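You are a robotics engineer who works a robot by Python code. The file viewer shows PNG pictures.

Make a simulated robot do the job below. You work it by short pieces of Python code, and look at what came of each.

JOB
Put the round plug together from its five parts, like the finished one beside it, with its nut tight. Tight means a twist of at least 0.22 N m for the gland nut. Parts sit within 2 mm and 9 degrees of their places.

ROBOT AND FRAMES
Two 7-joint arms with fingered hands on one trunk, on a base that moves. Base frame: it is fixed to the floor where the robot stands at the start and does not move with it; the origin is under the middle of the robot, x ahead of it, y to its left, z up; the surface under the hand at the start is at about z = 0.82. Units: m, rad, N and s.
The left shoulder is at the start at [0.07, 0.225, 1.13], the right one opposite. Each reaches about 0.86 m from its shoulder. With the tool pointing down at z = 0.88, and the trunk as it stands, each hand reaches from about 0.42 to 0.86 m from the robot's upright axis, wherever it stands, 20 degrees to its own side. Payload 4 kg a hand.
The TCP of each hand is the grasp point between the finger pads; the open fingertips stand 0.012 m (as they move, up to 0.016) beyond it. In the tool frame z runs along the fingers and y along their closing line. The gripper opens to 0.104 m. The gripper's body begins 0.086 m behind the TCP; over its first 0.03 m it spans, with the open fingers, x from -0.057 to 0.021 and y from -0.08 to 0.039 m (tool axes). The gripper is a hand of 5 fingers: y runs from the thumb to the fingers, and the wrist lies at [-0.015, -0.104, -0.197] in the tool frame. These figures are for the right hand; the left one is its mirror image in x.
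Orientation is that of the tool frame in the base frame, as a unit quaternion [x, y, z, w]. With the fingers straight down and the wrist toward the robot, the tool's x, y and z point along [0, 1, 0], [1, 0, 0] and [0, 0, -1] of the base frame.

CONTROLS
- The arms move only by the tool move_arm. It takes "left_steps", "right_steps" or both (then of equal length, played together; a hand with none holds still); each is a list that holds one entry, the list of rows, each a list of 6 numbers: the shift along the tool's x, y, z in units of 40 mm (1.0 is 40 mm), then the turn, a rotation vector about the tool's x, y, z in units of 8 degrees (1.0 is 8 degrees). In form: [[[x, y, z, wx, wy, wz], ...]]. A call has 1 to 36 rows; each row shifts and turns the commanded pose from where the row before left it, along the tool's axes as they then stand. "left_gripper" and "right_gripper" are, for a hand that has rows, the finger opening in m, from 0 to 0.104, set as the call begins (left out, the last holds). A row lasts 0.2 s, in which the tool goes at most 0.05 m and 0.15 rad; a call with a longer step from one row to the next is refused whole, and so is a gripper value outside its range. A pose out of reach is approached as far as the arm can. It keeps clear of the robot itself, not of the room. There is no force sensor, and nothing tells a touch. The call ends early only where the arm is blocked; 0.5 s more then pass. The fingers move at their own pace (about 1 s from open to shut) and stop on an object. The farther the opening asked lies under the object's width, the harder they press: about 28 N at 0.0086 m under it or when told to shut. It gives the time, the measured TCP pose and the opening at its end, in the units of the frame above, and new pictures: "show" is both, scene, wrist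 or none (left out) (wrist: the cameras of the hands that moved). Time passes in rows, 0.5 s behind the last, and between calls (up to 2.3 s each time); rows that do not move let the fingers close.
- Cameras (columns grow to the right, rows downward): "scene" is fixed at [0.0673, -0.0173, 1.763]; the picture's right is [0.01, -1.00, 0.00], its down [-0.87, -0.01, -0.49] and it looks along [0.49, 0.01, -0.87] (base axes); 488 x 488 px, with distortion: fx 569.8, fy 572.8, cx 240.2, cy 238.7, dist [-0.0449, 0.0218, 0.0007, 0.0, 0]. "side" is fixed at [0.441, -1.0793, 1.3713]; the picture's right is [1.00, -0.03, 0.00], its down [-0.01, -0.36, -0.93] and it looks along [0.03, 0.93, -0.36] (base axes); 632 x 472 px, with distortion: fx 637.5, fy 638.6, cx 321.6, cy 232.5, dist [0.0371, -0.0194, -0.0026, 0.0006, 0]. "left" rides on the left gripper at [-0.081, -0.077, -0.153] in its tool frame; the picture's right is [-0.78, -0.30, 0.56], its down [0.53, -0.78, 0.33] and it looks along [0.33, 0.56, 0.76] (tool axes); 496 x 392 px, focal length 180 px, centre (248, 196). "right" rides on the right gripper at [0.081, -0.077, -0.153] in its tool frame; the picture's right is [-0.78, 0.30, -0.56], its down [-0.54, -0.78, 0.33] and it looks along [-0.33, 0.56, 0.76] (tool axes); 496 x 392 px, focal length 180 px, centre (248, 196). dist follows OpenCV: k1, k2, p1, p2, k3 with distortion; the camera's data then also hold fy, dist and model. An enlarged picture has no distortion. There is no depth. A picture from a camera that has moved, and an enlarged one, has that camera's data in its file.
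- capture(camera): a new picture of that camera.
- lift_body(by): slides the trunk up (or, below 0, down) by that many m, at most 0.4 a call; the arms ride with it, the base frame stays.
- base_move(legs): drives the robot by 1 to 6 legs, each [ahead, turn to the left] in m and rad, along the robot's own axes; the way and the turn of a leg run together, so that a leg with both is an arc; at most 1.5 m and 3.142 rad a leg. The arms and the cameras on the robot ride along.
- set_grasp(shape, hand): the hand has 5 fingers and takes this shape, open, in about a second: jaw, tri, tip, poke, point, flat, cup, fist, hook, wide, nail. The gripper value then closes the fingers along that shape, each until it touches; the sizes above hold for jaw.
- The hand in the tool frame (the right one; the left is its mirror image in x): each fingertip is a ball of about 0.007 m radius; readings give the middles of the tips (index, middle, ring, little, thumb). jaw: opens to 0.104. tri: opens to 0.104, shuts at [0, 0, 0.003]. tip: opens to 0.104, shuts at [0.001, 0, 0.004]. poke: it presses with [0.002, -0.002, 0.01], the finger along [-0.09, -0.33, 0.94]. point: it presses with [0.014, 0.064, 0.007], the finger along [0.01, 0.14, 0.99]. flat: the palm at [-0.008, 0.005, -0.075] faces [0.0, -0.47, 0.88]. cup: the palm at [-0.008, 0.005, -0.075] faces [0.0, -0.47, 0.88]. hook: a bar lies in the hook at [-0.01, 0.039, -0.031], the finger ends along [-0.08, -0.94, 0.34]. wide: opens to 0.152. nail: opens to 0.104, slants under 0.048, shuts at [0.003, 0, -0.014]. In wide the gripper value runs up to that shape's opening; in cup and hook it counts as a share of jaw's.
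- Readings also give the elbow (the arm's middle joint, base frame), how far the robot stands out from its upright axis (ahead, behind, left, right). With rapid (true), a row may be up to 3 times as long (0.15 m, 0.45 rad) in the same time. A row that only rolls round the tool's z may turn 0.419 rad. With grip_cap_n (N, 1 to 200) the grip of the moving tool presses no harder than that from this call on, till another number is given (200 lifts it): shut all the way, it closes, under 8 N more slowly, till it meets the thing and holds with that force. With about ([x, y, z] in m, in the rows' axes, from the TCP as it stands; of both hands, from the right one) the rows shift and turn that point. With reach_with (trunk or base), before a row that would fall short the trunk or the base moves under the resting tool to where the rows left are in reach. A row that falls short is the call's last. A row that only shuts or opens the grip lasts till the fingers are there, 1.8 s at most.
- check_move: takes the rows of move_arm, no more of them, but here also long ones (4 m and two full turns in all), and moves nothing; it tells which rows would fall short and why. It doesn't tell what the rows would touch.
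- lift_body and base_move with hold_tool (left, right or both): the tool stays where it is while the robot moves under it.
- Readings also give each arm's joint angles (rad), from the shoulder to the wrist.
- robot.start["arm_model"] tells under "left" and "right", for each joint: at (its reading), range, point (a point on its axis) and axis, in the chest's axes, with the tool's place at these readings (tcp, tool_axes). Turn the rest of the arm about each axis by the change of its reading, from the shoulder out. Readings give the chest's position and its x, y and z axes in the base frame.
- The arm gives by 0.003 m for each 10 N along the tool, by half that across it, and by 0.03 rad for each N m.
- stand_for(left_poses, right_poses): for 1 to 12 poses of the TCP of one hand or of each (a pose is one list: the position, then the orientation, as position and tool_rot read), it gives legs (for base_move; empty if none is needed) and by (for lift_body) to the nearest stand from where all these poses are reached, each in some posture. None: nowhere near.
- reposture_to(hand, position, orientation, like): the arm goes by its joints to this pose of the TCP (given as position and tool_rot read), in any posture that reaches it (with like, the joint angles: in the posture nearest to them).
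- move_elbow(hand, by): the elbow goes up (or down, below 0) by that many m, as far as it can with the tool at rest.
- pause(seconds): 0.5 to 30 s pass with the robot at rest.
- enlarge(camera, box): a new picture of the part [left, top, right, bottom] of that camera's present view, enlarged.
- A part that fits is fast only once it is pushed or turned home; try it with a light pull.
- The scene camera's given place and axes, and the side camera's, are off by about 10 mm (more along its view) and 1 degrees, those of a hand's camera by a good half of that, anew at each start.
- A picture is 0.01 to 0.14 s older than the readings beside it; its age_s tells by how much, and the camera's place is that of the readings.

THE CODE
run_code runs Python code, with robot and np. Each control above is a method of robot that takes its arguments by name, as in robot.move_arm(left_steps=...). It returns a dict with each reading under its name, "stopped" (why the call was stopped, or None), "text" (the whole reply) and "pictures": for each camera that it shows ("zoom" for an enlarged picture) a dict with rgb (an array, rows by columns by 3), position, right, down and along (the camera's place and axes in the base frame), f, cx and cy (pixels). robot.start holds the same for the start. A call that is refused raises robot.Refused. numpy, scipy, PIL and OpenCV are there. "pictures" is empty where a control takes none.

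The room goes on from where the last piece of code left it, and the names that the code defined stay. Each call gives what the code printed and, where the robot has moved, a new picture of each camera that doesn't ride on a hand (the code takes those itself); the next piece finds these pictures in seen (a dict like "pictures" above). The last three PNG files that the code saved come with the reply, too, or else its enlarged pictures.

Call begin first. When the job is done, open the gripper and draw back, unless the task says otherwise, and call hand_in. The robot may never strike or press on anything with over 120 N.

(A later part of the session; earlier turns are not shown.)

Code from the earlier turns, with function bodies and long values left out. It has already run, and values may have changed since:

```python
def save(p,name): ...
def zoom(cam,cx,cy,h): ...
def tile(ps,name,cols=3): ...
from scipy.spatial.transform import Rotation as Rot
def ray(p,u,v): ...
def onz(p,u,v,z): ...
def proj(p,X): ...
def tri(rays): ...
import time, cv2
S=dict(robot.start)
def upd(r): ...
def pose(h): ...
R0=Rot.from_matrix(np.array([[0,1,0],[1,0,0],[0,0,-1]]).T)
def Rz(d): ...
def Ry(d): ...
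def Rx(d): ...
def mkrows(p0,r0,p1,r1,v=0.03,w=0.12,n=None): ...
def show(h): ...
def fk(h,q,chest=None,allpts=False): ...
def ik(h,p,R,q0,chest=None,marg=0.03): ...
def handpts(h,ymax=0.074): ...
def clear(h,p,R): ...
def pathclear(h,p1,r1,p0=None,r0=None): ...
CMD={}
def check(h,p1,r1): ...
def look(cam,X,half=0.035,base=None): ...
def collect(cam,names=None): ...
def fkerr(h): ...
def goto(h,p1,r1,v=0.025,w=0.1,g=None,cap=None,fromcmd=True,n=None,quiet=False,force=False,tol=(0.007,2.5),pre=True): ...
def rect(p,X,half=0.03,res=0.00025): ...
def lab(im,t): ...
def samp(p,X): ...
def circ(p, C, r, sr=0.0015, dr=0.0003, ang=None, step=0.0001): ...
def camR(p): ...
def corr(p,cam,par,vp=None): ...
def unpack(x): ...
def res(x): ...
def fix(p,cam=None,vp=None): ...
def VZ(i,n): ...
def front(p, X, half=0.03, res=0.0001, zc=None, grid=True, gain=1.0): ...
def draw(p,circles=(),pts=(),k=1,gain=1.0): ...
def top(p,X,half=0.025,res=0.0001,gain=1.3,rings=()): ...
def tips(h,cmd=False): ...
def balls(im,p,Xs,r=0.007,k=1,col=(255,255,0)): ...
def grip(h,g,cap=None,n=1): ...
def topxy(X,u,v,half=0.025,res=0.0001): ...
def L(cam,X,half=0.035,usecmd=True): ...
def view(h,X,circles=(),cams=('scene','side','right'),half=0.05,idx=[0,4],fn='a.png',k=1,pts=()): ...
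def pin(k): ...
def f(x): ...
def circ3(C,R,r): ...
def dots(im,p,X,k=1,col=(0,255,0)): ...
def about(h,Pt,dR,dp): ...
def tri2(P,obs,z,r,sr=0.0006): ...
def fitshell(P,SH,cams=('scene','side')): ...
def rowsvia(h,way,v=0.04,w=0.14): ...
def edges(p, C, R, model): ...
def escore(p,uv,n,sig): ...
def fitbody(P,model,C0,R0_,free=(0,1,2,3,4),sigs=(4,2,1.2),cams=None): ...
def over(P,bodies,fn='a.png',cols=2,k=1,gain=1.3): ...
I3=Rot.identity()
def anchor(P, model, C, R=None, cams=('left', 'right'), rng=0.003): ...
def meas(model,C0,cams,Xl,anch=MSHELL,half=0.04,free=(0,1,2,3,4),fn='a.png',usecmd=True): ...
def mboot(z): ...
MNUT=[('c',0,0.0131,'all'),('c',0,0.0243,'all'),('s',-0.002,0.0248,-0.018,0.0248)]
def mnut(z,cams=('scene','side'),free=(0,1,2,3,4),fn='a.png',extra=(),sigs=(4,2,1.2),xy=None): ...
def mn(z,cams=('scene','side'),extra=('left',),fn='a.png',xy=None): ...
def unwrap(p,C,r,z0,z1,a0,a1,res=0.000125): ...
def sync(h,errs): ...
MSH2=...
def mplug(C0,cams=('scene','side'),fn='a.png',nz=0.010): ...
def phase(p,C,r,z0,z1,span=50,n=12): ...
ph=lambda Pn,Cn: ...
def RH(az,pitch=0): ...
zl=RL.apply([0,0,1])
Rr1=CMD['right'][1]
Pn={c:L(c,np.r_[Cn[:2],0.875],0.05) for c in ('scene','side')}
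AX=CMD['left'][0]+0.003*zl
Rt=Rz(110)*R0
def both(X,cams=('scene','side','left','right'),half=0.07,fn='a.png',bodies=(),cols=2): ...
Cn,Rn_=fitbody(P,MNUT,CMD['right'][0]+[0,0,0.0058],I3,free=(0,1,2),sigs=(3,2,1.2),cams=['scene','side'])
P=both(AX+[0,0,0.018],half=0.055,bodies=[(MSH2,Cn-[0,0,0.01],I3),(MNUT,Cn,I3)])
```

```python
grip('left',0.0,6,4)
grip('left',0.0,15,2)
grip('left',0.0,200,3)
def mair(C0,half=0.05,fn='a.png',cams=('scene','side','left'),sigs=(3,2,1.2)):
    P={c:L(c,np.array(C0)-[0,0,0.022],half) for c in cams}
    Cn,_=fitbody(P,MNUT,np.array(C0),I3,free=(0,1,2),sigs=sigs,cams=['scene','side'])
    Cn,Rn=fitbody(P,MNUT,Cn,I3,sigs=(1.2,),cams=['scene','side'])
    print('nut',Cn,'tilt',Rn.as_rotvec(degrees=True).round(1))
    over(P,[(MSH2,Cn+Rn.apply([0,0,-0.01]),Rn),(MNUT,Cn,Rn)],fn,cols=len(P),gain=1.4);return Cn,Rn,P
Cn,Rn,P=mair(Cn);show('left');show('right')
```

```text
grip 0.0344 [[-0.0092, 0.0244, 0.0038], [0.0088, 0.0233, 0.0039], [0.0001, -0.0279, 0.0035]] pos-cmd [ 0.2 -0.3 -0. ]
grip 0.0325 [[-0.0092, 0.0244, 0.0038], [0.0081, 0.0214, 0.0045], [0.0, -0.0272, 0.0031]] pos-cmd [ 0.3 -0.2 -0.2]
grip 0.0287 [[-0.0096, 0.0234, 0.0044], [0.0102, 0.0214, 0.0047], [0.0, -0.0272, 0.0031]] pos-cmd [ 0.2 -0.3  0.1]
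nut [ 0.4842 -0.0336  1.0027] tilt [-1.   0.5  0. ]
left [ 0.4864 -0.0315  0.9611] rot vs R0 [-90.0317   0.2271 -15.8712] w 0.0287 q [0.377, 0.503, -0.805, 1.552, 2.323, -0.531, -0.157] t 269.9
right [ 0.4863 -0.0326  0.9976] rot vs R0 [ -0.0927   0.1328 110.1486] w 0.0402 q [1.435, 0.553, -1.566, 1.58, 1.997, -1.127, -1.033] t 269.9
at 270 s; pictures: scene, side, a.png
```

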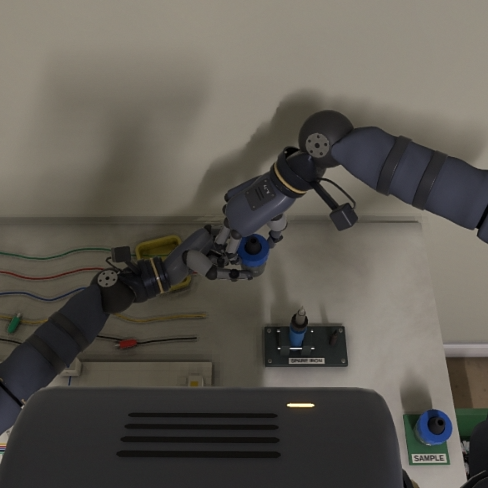

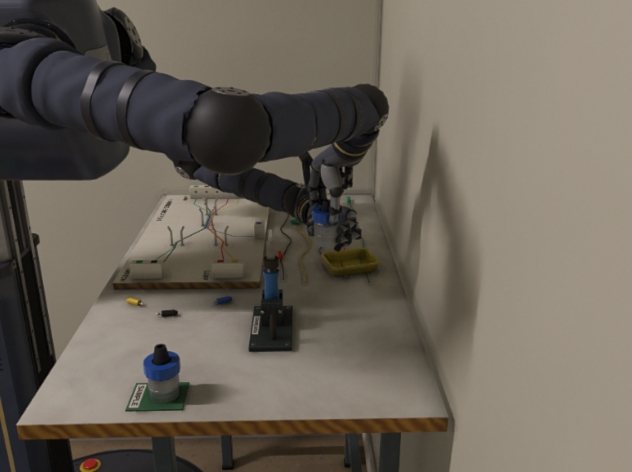

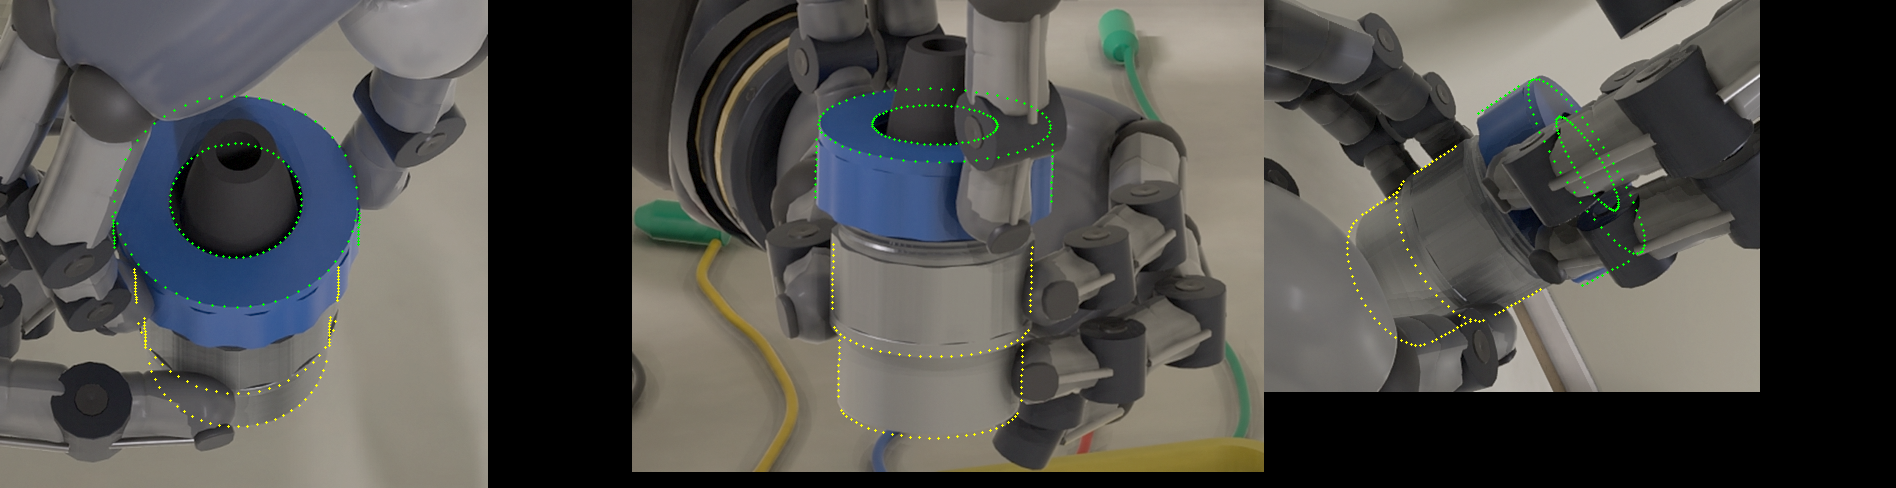

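```python
def yawof(h): return (CMD[h][1]*R0.inv()).as_euler('xyz',degrees=True)[2]
def turn(d,dz=0.0,w=0.09,dxy=(0,0),quiet=False):
    p,R=CMD['right'];c=p+R.apply([0,0.0007,0])
    p1,R1=about('right',c,Rz(d),[dxy[0],dxy[1],dz]);return goto('right',p1,R1,w=w,quiet=quiet)
def unw2(P,Cn,Rn):
    p=P['side'];q=dict(p)
    # express the camera in the plug's frame
    q['position']=Rn.inv().apply(p['position']-Cn);q['right'],q['down'],q['along']=[Rn.inv().apply(p[k]) for k in('right','down','along')]
    a=unwrap(q,np.zeros(3),0.0247,-0.021,0.002,-165,-15);b=unwrap(q,np.zeros(3),0.021,-0.046,-0.018,-165,-15)
    return np.vstack([a,b])
ims=[unw2(P,Cn,Rn)]
for k in range(3):
    turn(-20,-0.0001);Cn,Rn,P=mair(Cn);ims.append(unw2(P,Cn,Rn))
tile(ims,'b.png',2)
```

```text
right at [ 0.4859 -0.034   0.9999] err mm [0.3 0.1 2.5] deg [0.   0.11 0.23] w 0.0398 chest z 1.2537
nut [ 0.4838 -0.0342  1.0033] tilt [-0.   0.5  0. ]
right at [ 0.4857 -0.0339  0.9994] err mm [0.3 0.1 2.1] deg [-0.13 -0.09  0.19] w 0.039 chest z 1.2518
nut [ 0.4837 -0.034   1.0025] tilt [-0.3  0.1  0. ]
right at [ 0.4865 -0.0328  0.9984] err mm [1.4 1.1 1.2] deg [ 0.03 -0.25  0.01] w 0.0389 chest z 1.2537
nut [ 0.4835 -0.0322  1.0027] tilt [-0.1  0.4  0. ]
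at 274 s; pictures: scene, side, a.png, b.png
```

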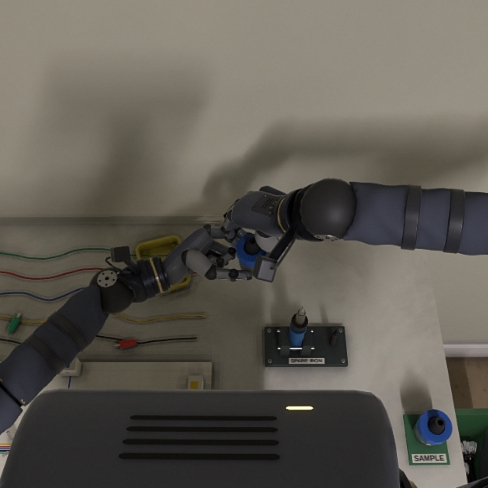

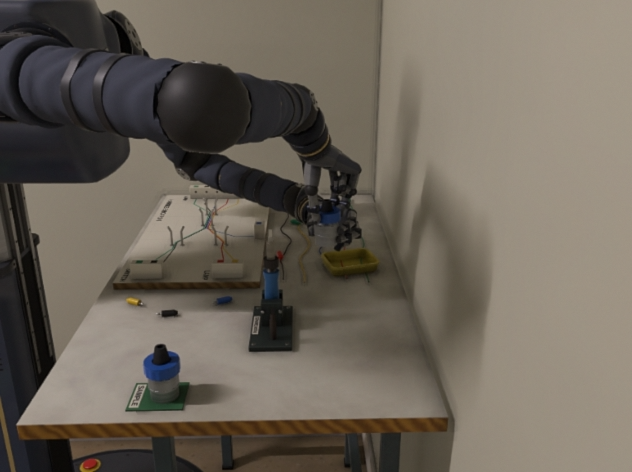

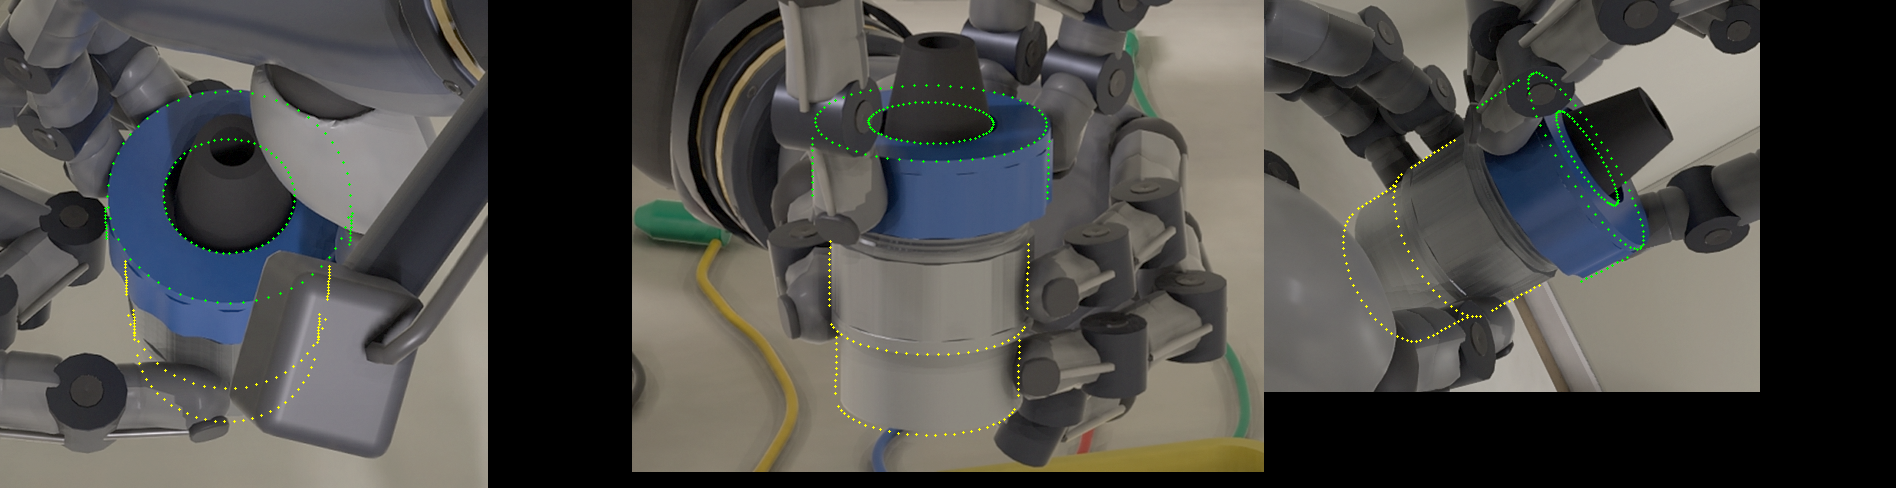

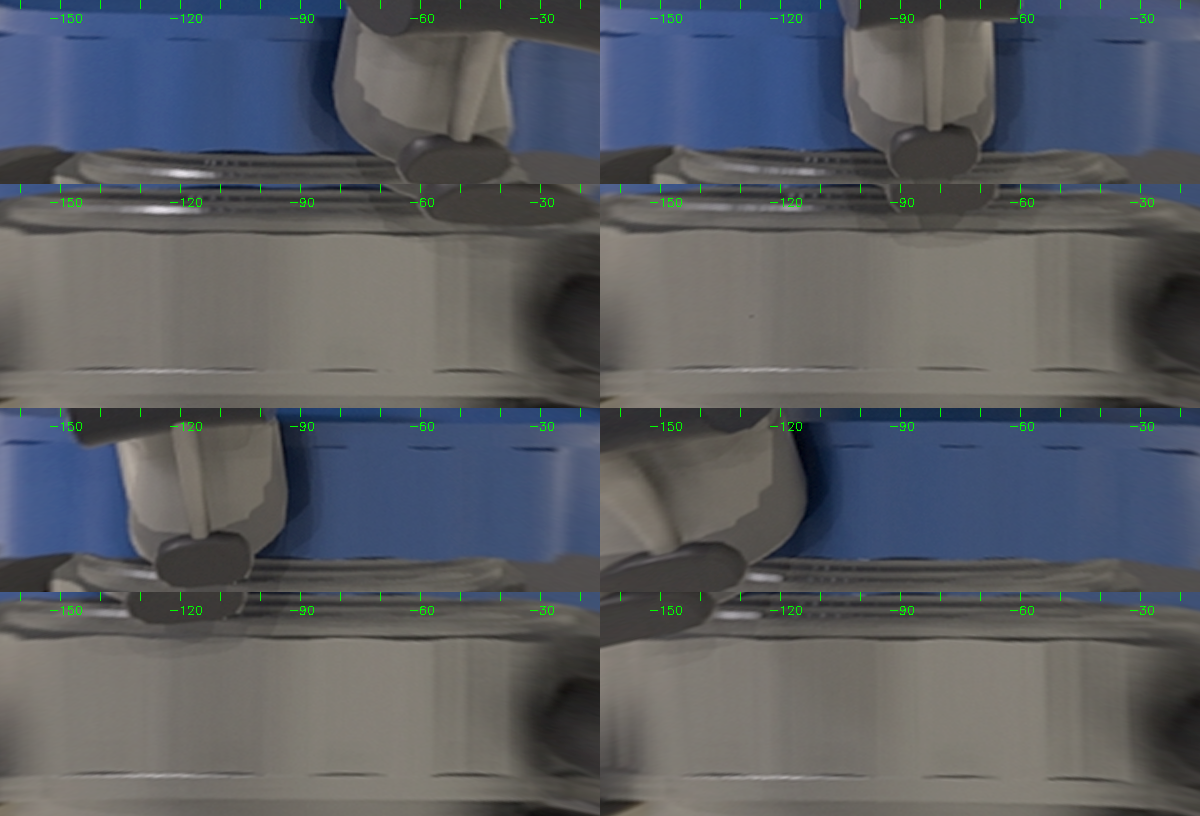

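```python
turn(-50,-0.0002);Cn,Rn,P=mair(Cn,fn='b.png');show('right')
grip('right',0.064,None,4)
Cn,Rn,P=mair(Cn);print(S['left_gripper_width'],S['left_fingertips'])
```

```text
right at [ 0.4861 -0.0324  0.9982] err mm [1.2 1.  1.2] deg [ 0.08 -0.08  0.08] w 0.0389 chest z 1.2548
nut [ 0.4845 -0.0314  1.0023] tilt [-2.2  0.5  0. ]
right [ 0.4861 -0.0324  0.9982] rot vs R0 [ 0.0809 -0.081   0.0809] w 0.0389 q [1.503, 0.469, -1.695, 2.072, 0.792, -1.51, 1.667] t 276.2
grip 0.0653 [[0.0091, 0.039, 0.0042], [-0.0093, 0.0388, 0.004], [0.0009, -0.0399, 0.0032]] pos-cmd [-0.4  0.6  1.8]
nut [ 0.4843 -0.0331  1.002 ] tilt [-0.5  1.3  0. ]
0.0281 [[-0.0096, 0.0234, 0.0044], [0.0089, 0.0205, 0.0033], [0.0248, -0.0046, -0.0665], [0.0374, -0.0048, -0.0702], [-0.0003, -0.0276, 0.003]]
at 278 s; pictures: scene, side, b.png, a.png
```

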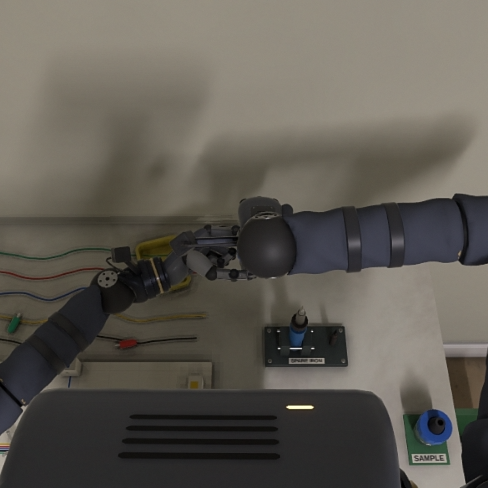

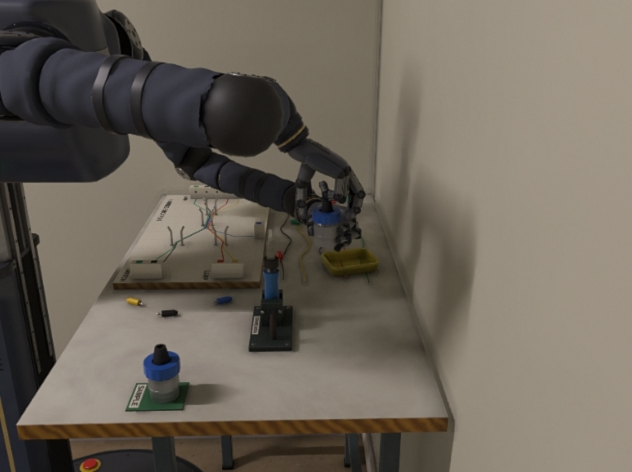

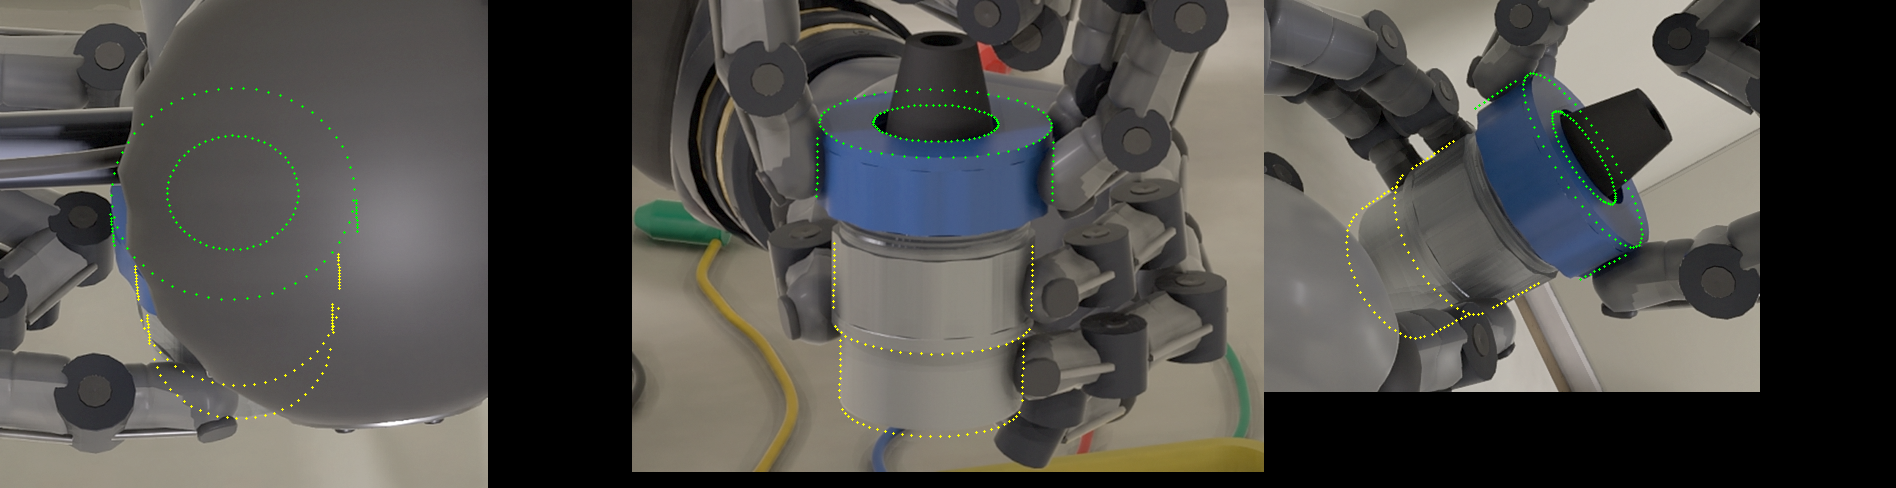

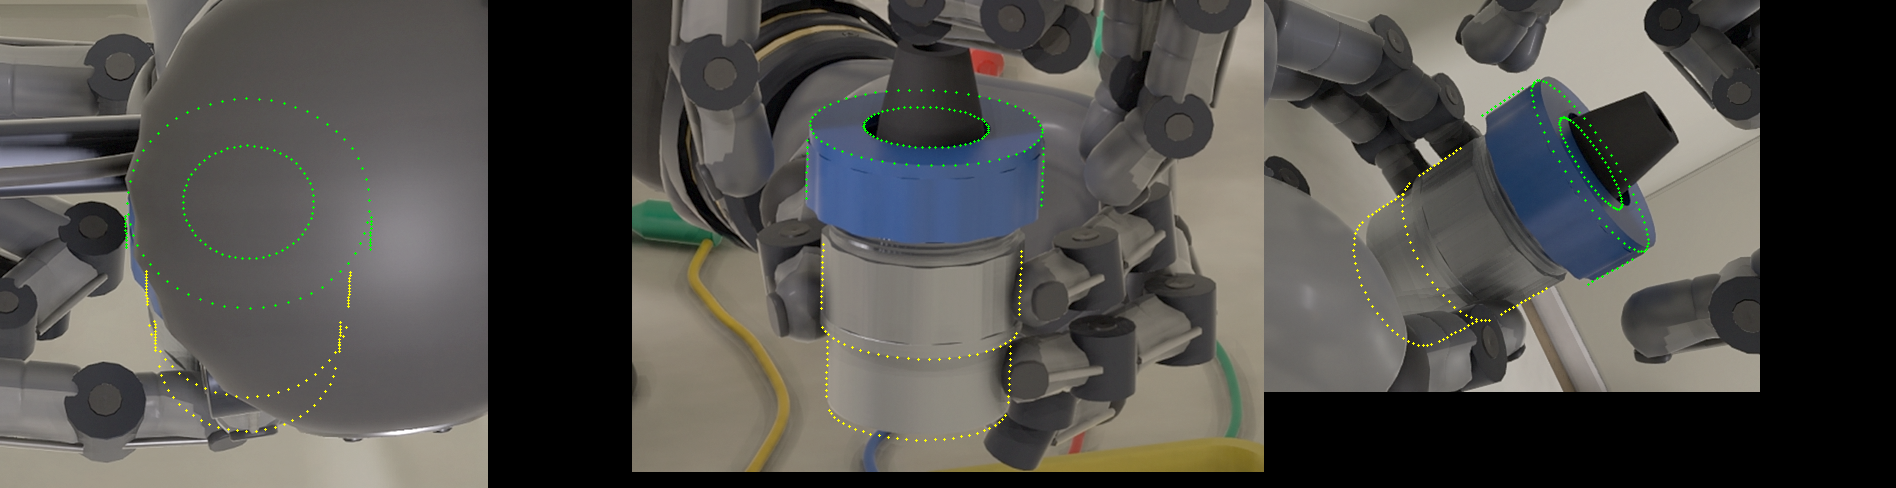

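```python
MB2=[('c',0,0.0044,'all'),('c',0,0.0074,'far'),('s',0,0.0074,-0.012,0.0095)]
def stick(P,Cn,Rn,guess):
    best=None
    for g in np.arange(guess-0.001,guess+0.0021,0.001):
        Cb,_=fitbody(P,MB2,Cn+Rn.apply([0,0,g]),Rn,free=(0,2),sigs=(1.5,1.2),cams=['side'])
        s=escore(P['side'],*edges(P['side'],Cb,Rn,MB2),1.2)
        if best is None or s>best[0]: best=(s,Cb)
    return (best[1]-Cn)[2]
def phases(P,Cn,Rn):
    p=P['side'];q=dict(p);q['position']=Rn.inv().apply(p['position']-Cn);q['right'],q['down'],q['along']=[Rn.inv().apply(p[k]) for k in('right','down','along')]
    return q
PY=Cn.copy();PY[1]=-0.0333
def sidefit(C0,g):
    P={'side':L('side',np.array(C0)-[0,0,0.018],0.048)}
    Cn,Rn=fitbody(P,MNUT,np.r_[C0[0],PY[1],C0[2]],I3,free=(0,2),sigs=(3,2,1.2))
    Cn,Rn=fitbody(P,MNUT,Cn,I3,free=(0,2,3,4),sigs=(1.2,))
    s=stick(P,Cn,Rn,g);print('   nut',Cn,'tilt',Rn.as_rotvec(degrees=True).round(1),'boot stands out %.2f mm'%(s*1000),'left w',S['left_gripper_width'])
    return Cn,Rn,P,s
Cn,Rn,P,st=sidefit(Cn,0.0185)
def rcam(): 
    p,R=CMD['right'];return draw(L('right',p+[0,0,-0.004],0.04),gain=1.4)
def stroke(cap=15,dz=-0.0005,a0=110,a1=0):
    global Cn,Rn,P,st
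    goto('right',[0.4857,-0.0338,Cn[2]-0.0045],Rz(a0)*R0,w=0.14,quiet=True)
    grip('right',0.054,None,2);grip('right',0.0,6,3);grip('right',0.0,cap,2)
    i0=rcam()
    turn(a1-a0,dz,w=0.1,dxy=(0.0003,-0.0013))
    i1=rcam()
    grip('right',0.064,None,3)
    Cn,Rn,P,st=sidefit(Cn+[0,0,dz],st)
    return [i0,i1,unw2(P,Cn,Rn)]
ims=[np.zeros((10,10,3),np.uint8)]*2+[unw2(P,Cn,Rn)]
for k in range(2): ims+=stroke()
tile(ims,'a.png',3)
```

```text
nut [ 0.4842 -0.0333  1.002 ] tilt [-0.5  1.3  0. ] boot stands out 17.96 mm left w 0.0281
grip 0.0534 [[0.009, 0.0336, 0.0051], [-0.0088, 0.0335, 0.0039], [0.0008, -0.0353, 0.003]] pos-cmd [0.  2.4 2.9]
grip 0.0415 [[0.0087, 0.0281, 0.0046], [-0.0077, 0.027, 0.0034], [0.0, -0.0308, 0.0032]] pos-cmd [0.  2.4 2.9]
grip 0.0412 [[0.0086, 0.0264, 0.0052], [-0.0077, 0.027, 0.0034], [-0.0005, -0.0294, 0.0027]] pos-cmd [0.1 2.3 2.7]
right at [ 0.4859 -0.0333  0.9989] err mm [0.8 1.1 1.9] deg [ 0.32 -0.    0.  ] w 0.0406 chest z 1.2504
grip 0.0649 [[0.0089, 0.039, 0.0034], [-0.0092, 0.0392, 0.0038], [0.0, -0.0396, 0.0031]] pos-cmd [1.2 1.3 1.8]
   nut [ 0.4834 -0.0333  1.0014] tilt [-0.6  0.4  0. ] boot stands out 18.40 mm left w 0.028
grip 0.0534 [[0.0089, 0.0326, 0.0042], [-0.0093, 0.0344, 0.0042], [0.0, -0.0348, 0.0029]] pos-cmd [1.  0.8 1.1]
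grip 0.0423 [[0.0092, 0.0275, 0.0044], [-0.0083, 0.0261, 0.0037], [-0.0001, -0.0319, 0.0025]] pos-cmd [0.9 0.8 0.9]
grip 0.0398 [[0.0092, 0.0275, 0.0044], [-0.0103, 0.0239, 0.0038], [0.0005, -0.031, 0.0029]] pos-cmd [0.8 0.8 0.8]
right at [ 0.4864 -0.0334  0.9979] err mm [1.3 1.  1.5] deg [ 0.41 -0.24  0.32] w 0.0388 chest z 1.2545
grip 0.0643 [[0.0086, 0.0386, 0.004], [-0.0094, 0.0394, 0.0047], [0.0005, -0.0397, 0.0033]] pos-cmd [1.6 0.9 1.5]
   nut [ 0.4838 -0.0333  1.001 ] tilt [1.  1.2 0. ] boot stands out 18.92 mm left w 0.0277
at 304 s; pictures: scene, side, a.png
```

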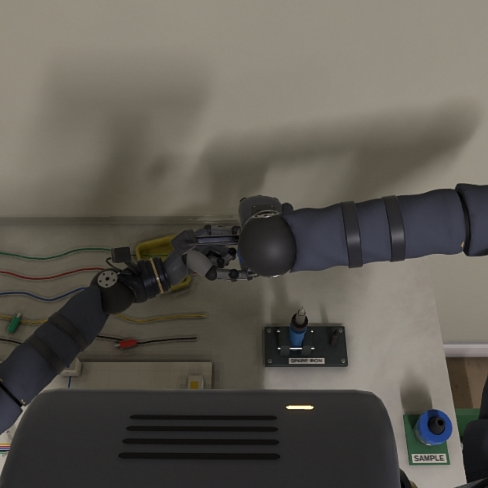

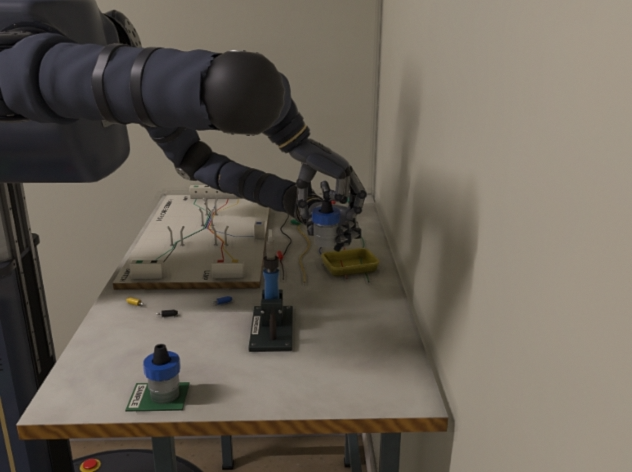

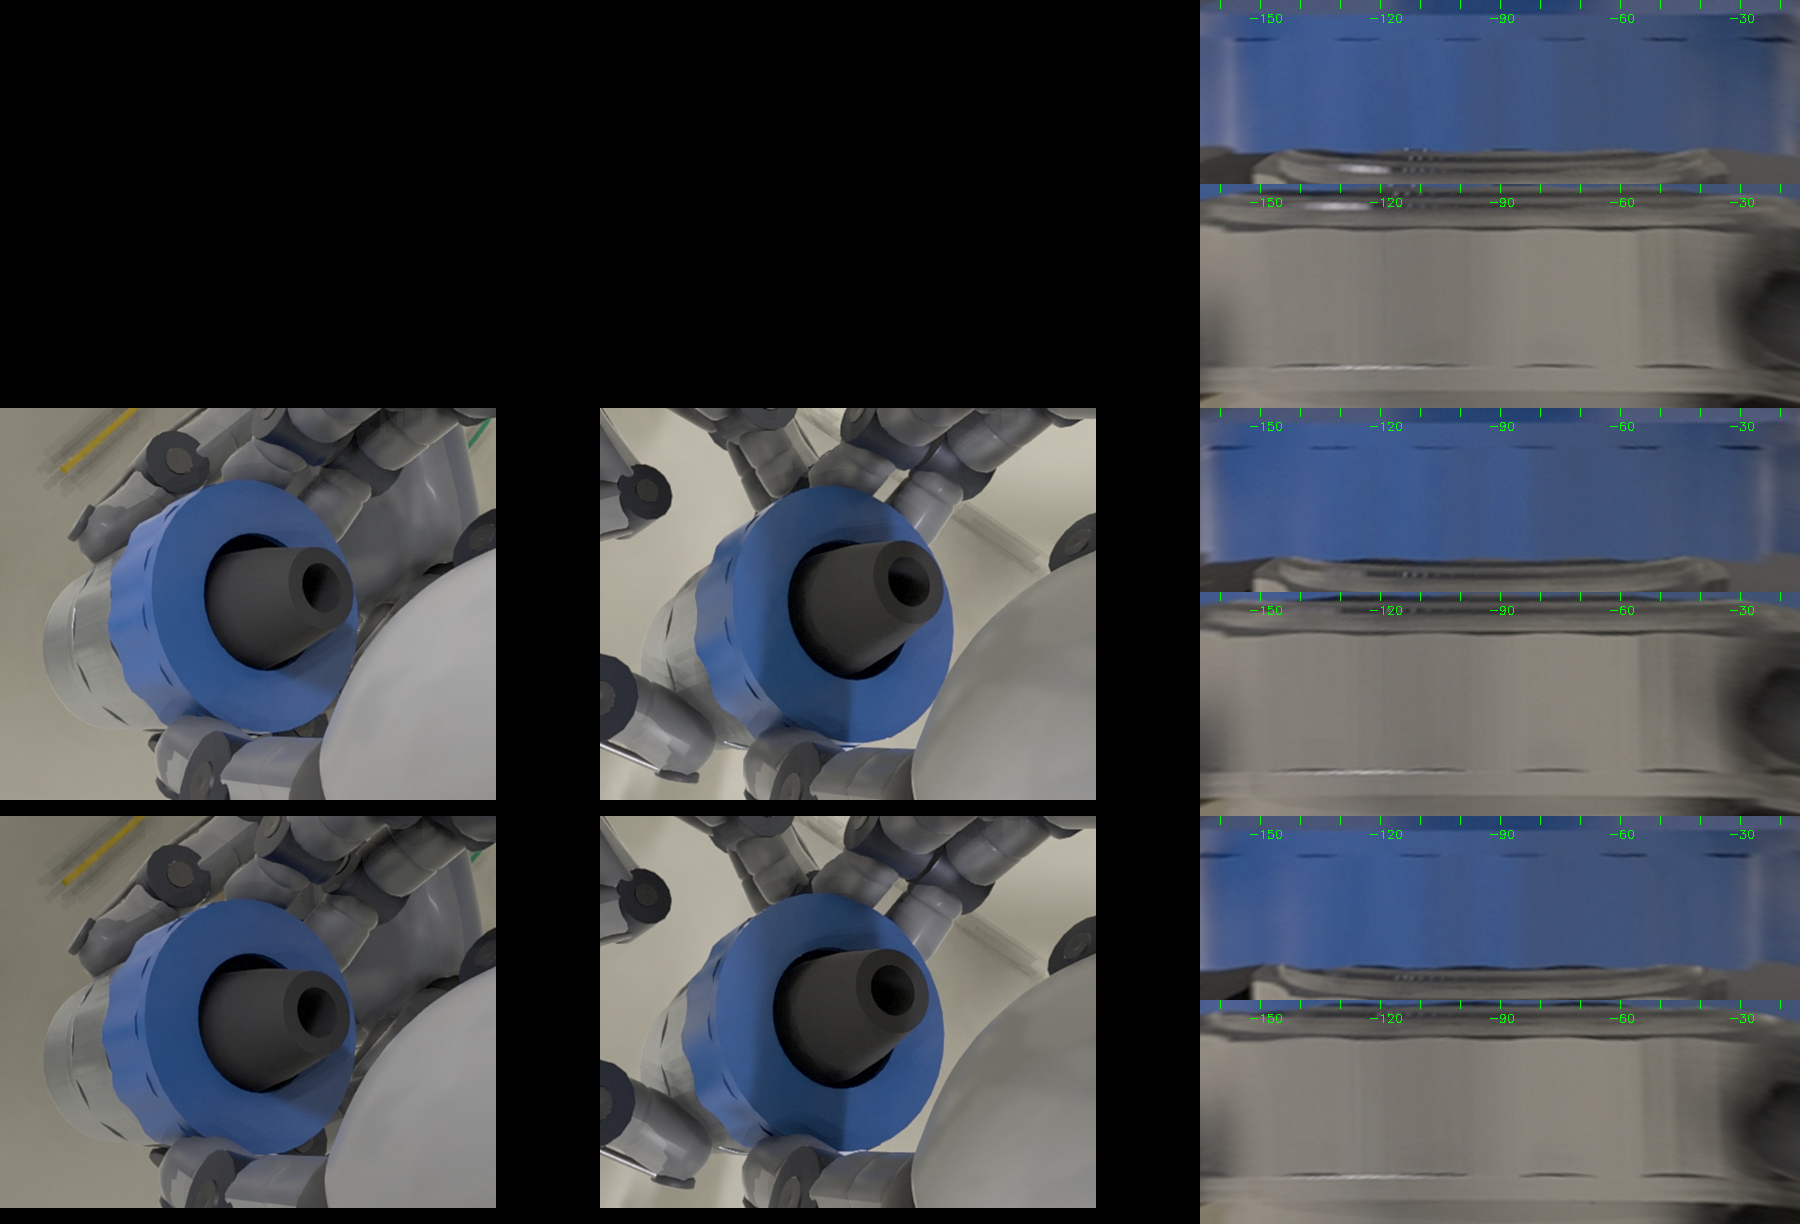

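```python
import io,contextlib
ims=[]
for k in range(4):
    b=io.StringIO()
    try:
        with contextlib.redirect_stdout(b): o=stroke()
    finally:
        print('\n'.join(l for l in b.getvalue().splitlines() if not l.startswith('grip')))
    ims+=o
    if abs(Cn[0]-0.484)>0.003 or np.linalg.norm(Rn.as_rotvec(degrees=True))>5: print('moved');break
tile(ims,'a.png',3)
```

```text
right at [ 0.4861 -0.0324  0.9985] err mm [1.  2.  2.5] deg [-0.16  0.    0.49] w 0.0389 chest z 1.253
   nut [ 0.4844 -0.0333  1.0012] tilt [-2.3  2.1  0. ] boot stands out 19.26 mm left w 0.0271
right at [ 0.4856 -0.0332  0.9998] err mm [0.5 1.2 3.6] deg [ 0.08 -0.08  0.4 ] w 0.0378 chest z 1.2552
   nut [ 0.4832 -0.0333  1.0013] tilt [-4.9  1.2  0. ] boot stands out 19.69 mm left w 0.0275
moved
at 329 s; pictures: scene, side, a.png
```

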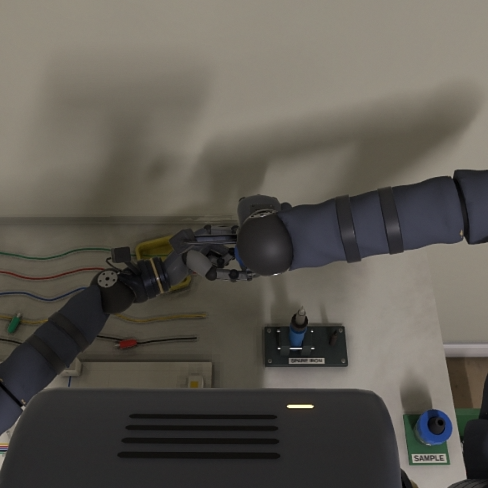

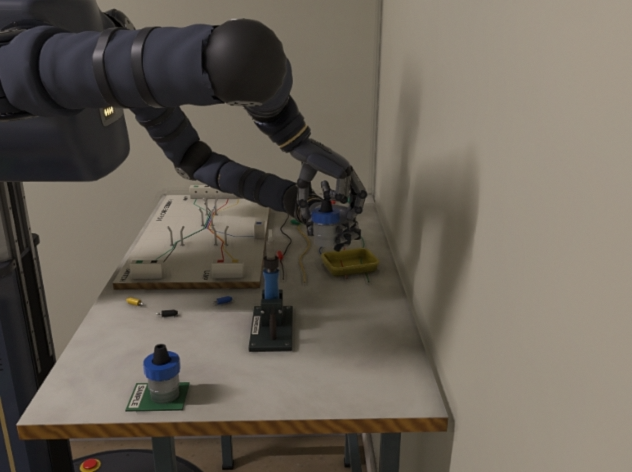

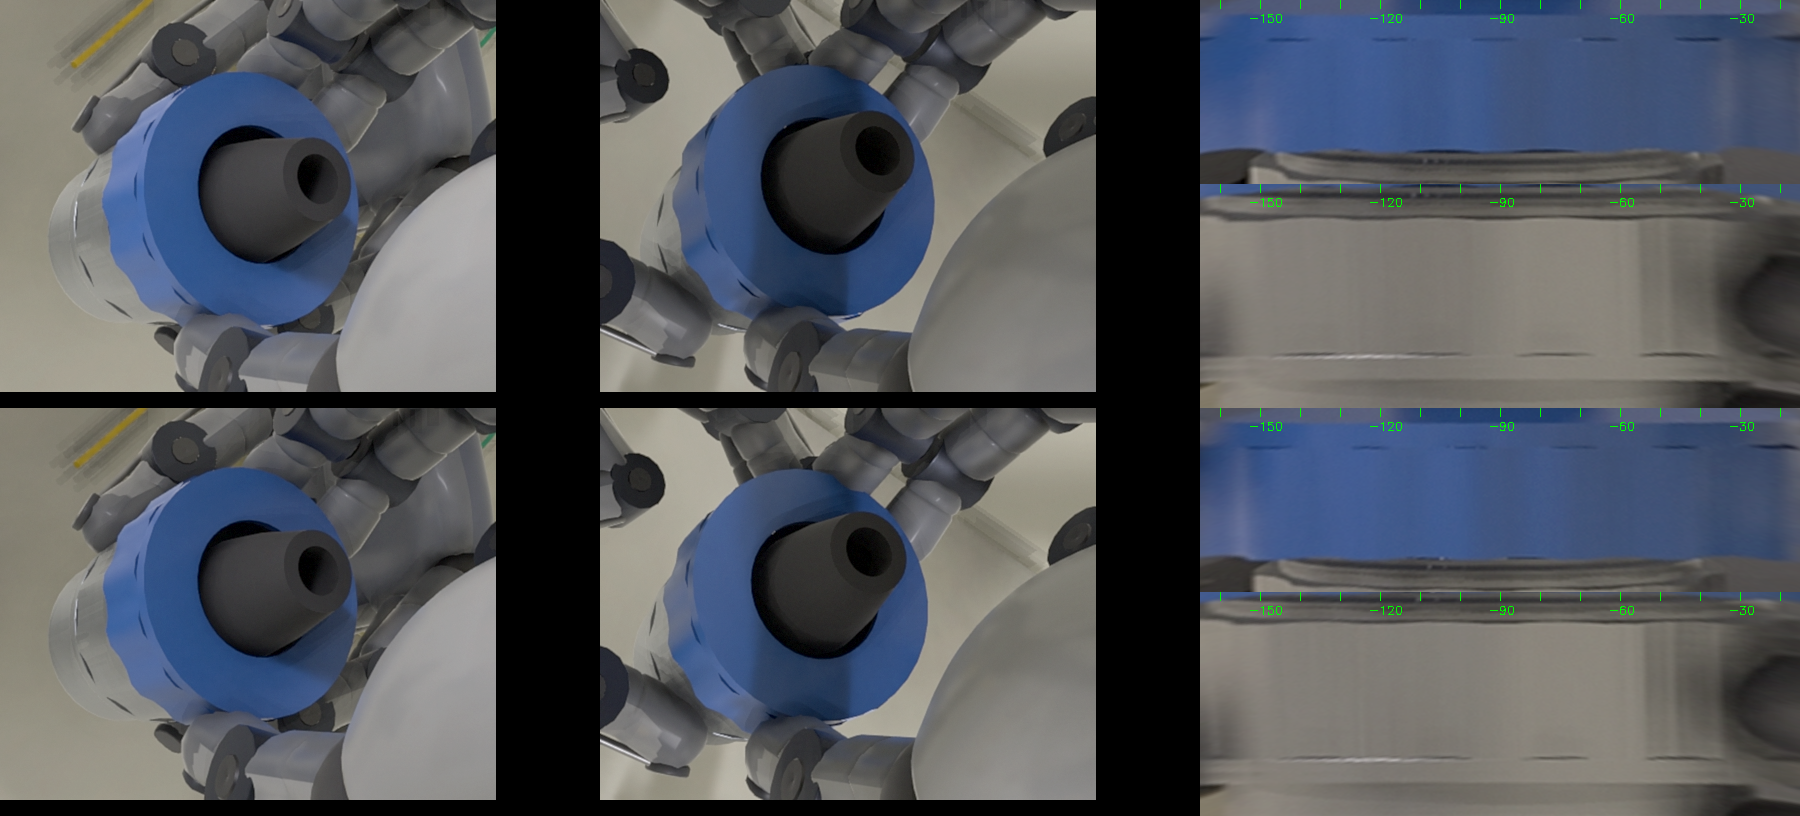

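```python
goto('right',[0.4857,-0.033,Cn[2]-0.004],Rz(100)*R0,w=0.14);show('right')
def full(C0,R0_=None,fn='a.png'):
    P={c:L(c,np.array(C0)-[0,0,0.018],0.05) for c in ('scene','side','left')}
    M=MNUT+[('c',st,0.0044,'all'),('s',st,0.0074,st-0.012,0.0095),('s',-0.046,0.0195,-0.059,0.0195)]
    best=None
    for dy in (-0.002,0,0.002,0.004):
        C,R=fitbody(P,M,np.array(C0)+[0,dy,0],R0_ or I3,sigs=(2.5,1.2),cams=['scene','side'])
        s=sum(escore(P[c],*edges(P[c],C,R,M),1.2) for c in ('scene','side'))
        if best is None or s>best[0]: best=(s,C,R)
    _,C,R=best
    print('nut',C,'tilt',R.as_rotvec(degrees=True).round(1),'at left grip',C+R.apply([0,0,-0.04]))
    over(P,[(MSH2,C+R.apply([0,0,st-0.028]),R),(M,C,R)],fn,cols=3,gain=1.4);return C,R,P
Cn,Rn,P=full(Cn,Rn);print(S['left_fingertips'])
```

```text
right at [ 0.4884 -0.0283  1.0009] err mm [2.7 4.7 3.6] deg [ 0.24 -0.09  0.21] w 0.0641 chest z 1.2548
right [ 0.4884 -0.0283  1.0009] rot vs R0 [ -0.1345  -0.2181 100.2127] w 0.0641 q [1.625, 0.567, -1.82, 1.649, 2.112, -0.88, -0.911] t 332.3
nut [ 0.4846 -0.0294  1.0017] tilt [-3.9  2.5  0.1] at left grip [ 0.4828 -0.0321  0.9619]
[[-0.01, 0.022, 0.0035], [0.0098, 0.0196, 0.0037], [0.0248, -0.0046, -0.0665], [0.0374, -0.0048, -0.0702], [0.0006, -0.0283, 0.0026]]
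at 332 s; pictures: scene, side, a.png
```

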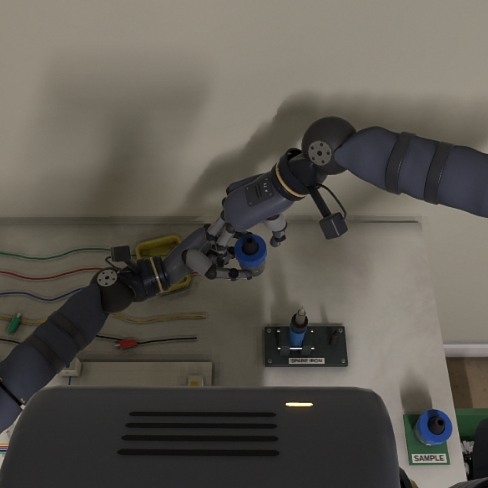

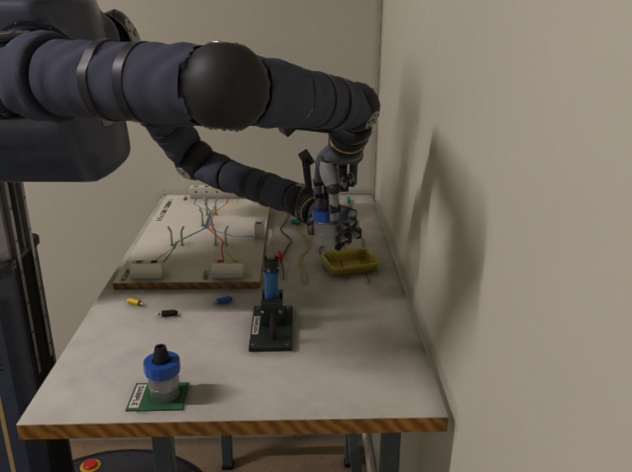

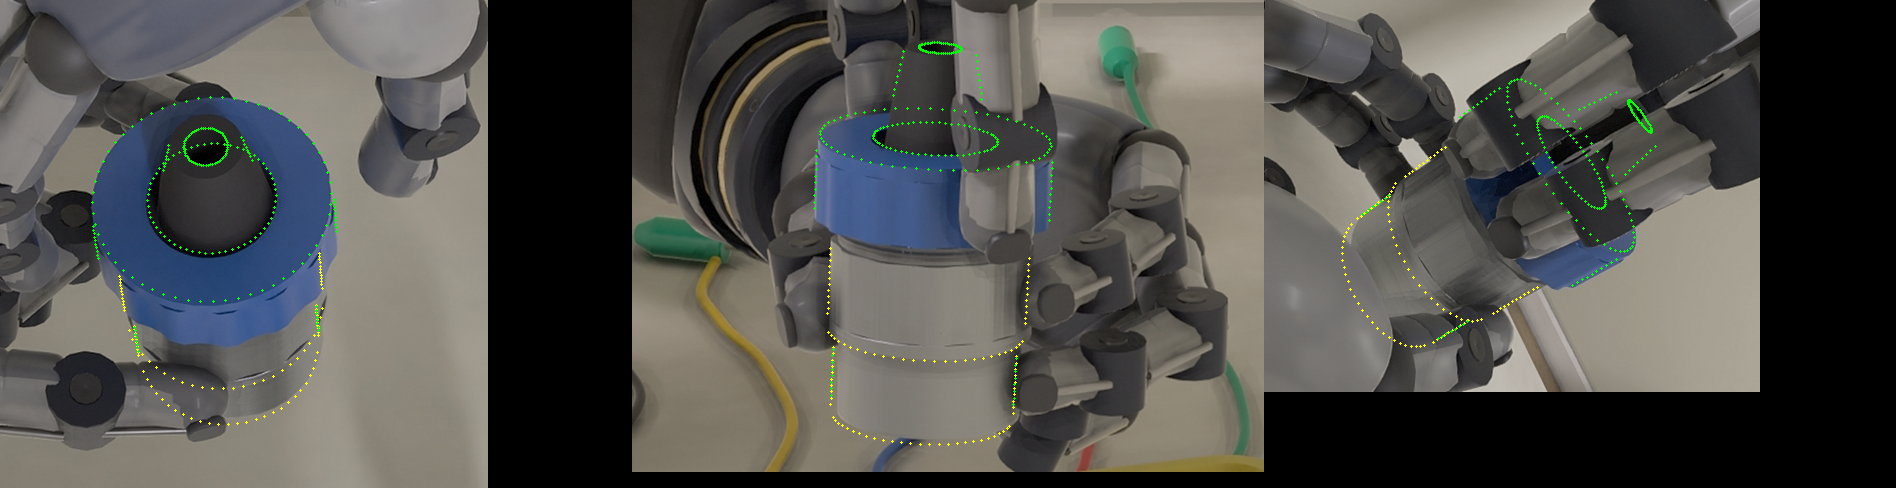

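```python
MTOP=[('c',0,0.0131,'all'),('c',0,0.0243,'all')]
def reg(Cn,Rn,fn=None):
    # where does the right camera see the nut? -> correct the tracked command
    p=L('right',Cn,0.045);e=pose('right')[0]-CMD['right'][0];best=None
    M=MTOP+[('c',st,0.0044,'all'),('c',st,0.0074,'all')]
    for d in (-e,np.zeros(3),-e*0.5+[0.001,0,0],-e*0.5-[0.001,0,0]):
        C,_=fitbody({'r':p},M,Cn+d,Rn,free=(0,1,2),sigs=(4,2,1.2));s=escore(p,*edges(p,C,Rn,M),1.2)
        if best is None or s>best[0]: best=(s,C)
    off=Cn-best[1];print('   hand offset by camera',(off*1000).round(1),'by reading',(e*1000).round(1),'by joints',((fk('right',S['right_joint angles'])[0]-CMD['right'][0])*1000).round(1))
    if fn: over({'r':p},[(M,best[1],Rn)],fn,1)
    return off,e
off,e=reg(Cn,Rn,'b.png')
```

```text
hand offset by camera [4.4 6.7 4.1] by reading [2.7 4.7 3.6] by joints [2.3 4.8 3.6]
at 332 s; pictures: b.png
```

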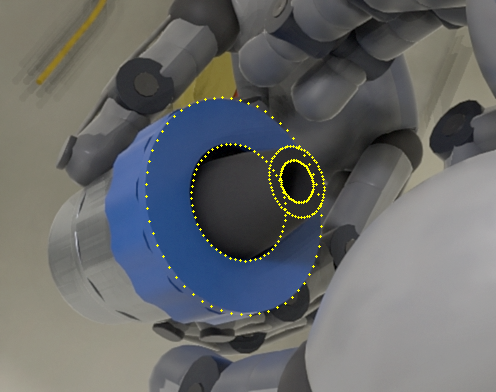

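```python
def resync(h='right',k=1.0):
    e=0.5*(pose(h)[0]+fk(h,S[h+'_joint angles'])[0])-CMD[h][0]
    CMD[h]=(CMD[h][0]+k*e,CMD[h][1]);return e
BIAS=np.array([0.002,0.0002,0])
def align(Cn,Rn,yaw,depth=0.0042):
    Rt_=Rot.from_rotvec(Rn.as_rotvec()*[1,1,0])
    p=Cn+BIAS+Rt_.apply([0,0,-depth]);R=Rt_*Rz(yaw)*R0
    goto('right',p,R,w=0.14,quiet=True,tol=(0.01,3))
    for k in range(3):
        e=resync(k=0.9)
        if np.linalg.norm(e)<0.0012: break
        goto('right',p,R,v=0.004,quiet=True)
    print('   aligned, last offset',(e*1000).round(1));return Rt_
resync()
Rt_=align(Cn,Rn,100)
grip('right',0.054,None,2);grip('right',0.0,6,3);grip('right',0.0,15,2)
piv=Cn+BIAS+Rt_.apply([0,0,-0.04])
p1,R1=about('right',piv,Rot.from_rotvec(-Rt_.as_rotvec()*[1,0.6,0]),[0,0,0]);goto('right',p1,R1,v=0.001,w=0.02)
Cn,Rn,P=full(Cn+[0,-0.003,0]);print(S['left_fingertips'])
```

```text
aligned, last offset [ 0.4  1.2 -1.3]
grip 0.0535 [[0.0087, 0.0349, 0.0048], [-0.0091, 0.0344, 0.004], [0.0, -0.0352, 0.0029]] pos-cmd [ 0.3 -0.5  0.4]
grip 0.0413 [[0.0088, 0.0282, 0.0042], [-0.009, 0.0271, 0.0041], [-0.0001, -0.0309, 0.0026]] pos-cmd [ 0.6 -0.5  0.5]
grip 0.0403 [[0.0088, 0.0282, 0.0042], [-0.0092, 0.0261, 0.0034], [-0.0003, -0.0297, 0.0036]] pos-cmd [ 0.4 -0.5  0.3]
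right at [ 0.485  -0.0323  0.9985] err mm [-0.5 -0.4  0.8] deg [ 0.18 -0.41  0.41] w 0.0402 chest z 1.2549
nut [ 0.4801 -0.0336  1.0041] tilt [0.5 1.8 0. ] at left grip [ 0.4788 -0.0333  0.9641]
[[-0.0077, 0.0222, 0.004], [0.0091, 0.0202, 0.0051], [0.0248, -0.0046, -0.0665], [0.0374, -0.0048, -0.0702], [-0.0003, -0.0284, 0.0035]]
at 339 s; pictures: scene, side, a.png
```

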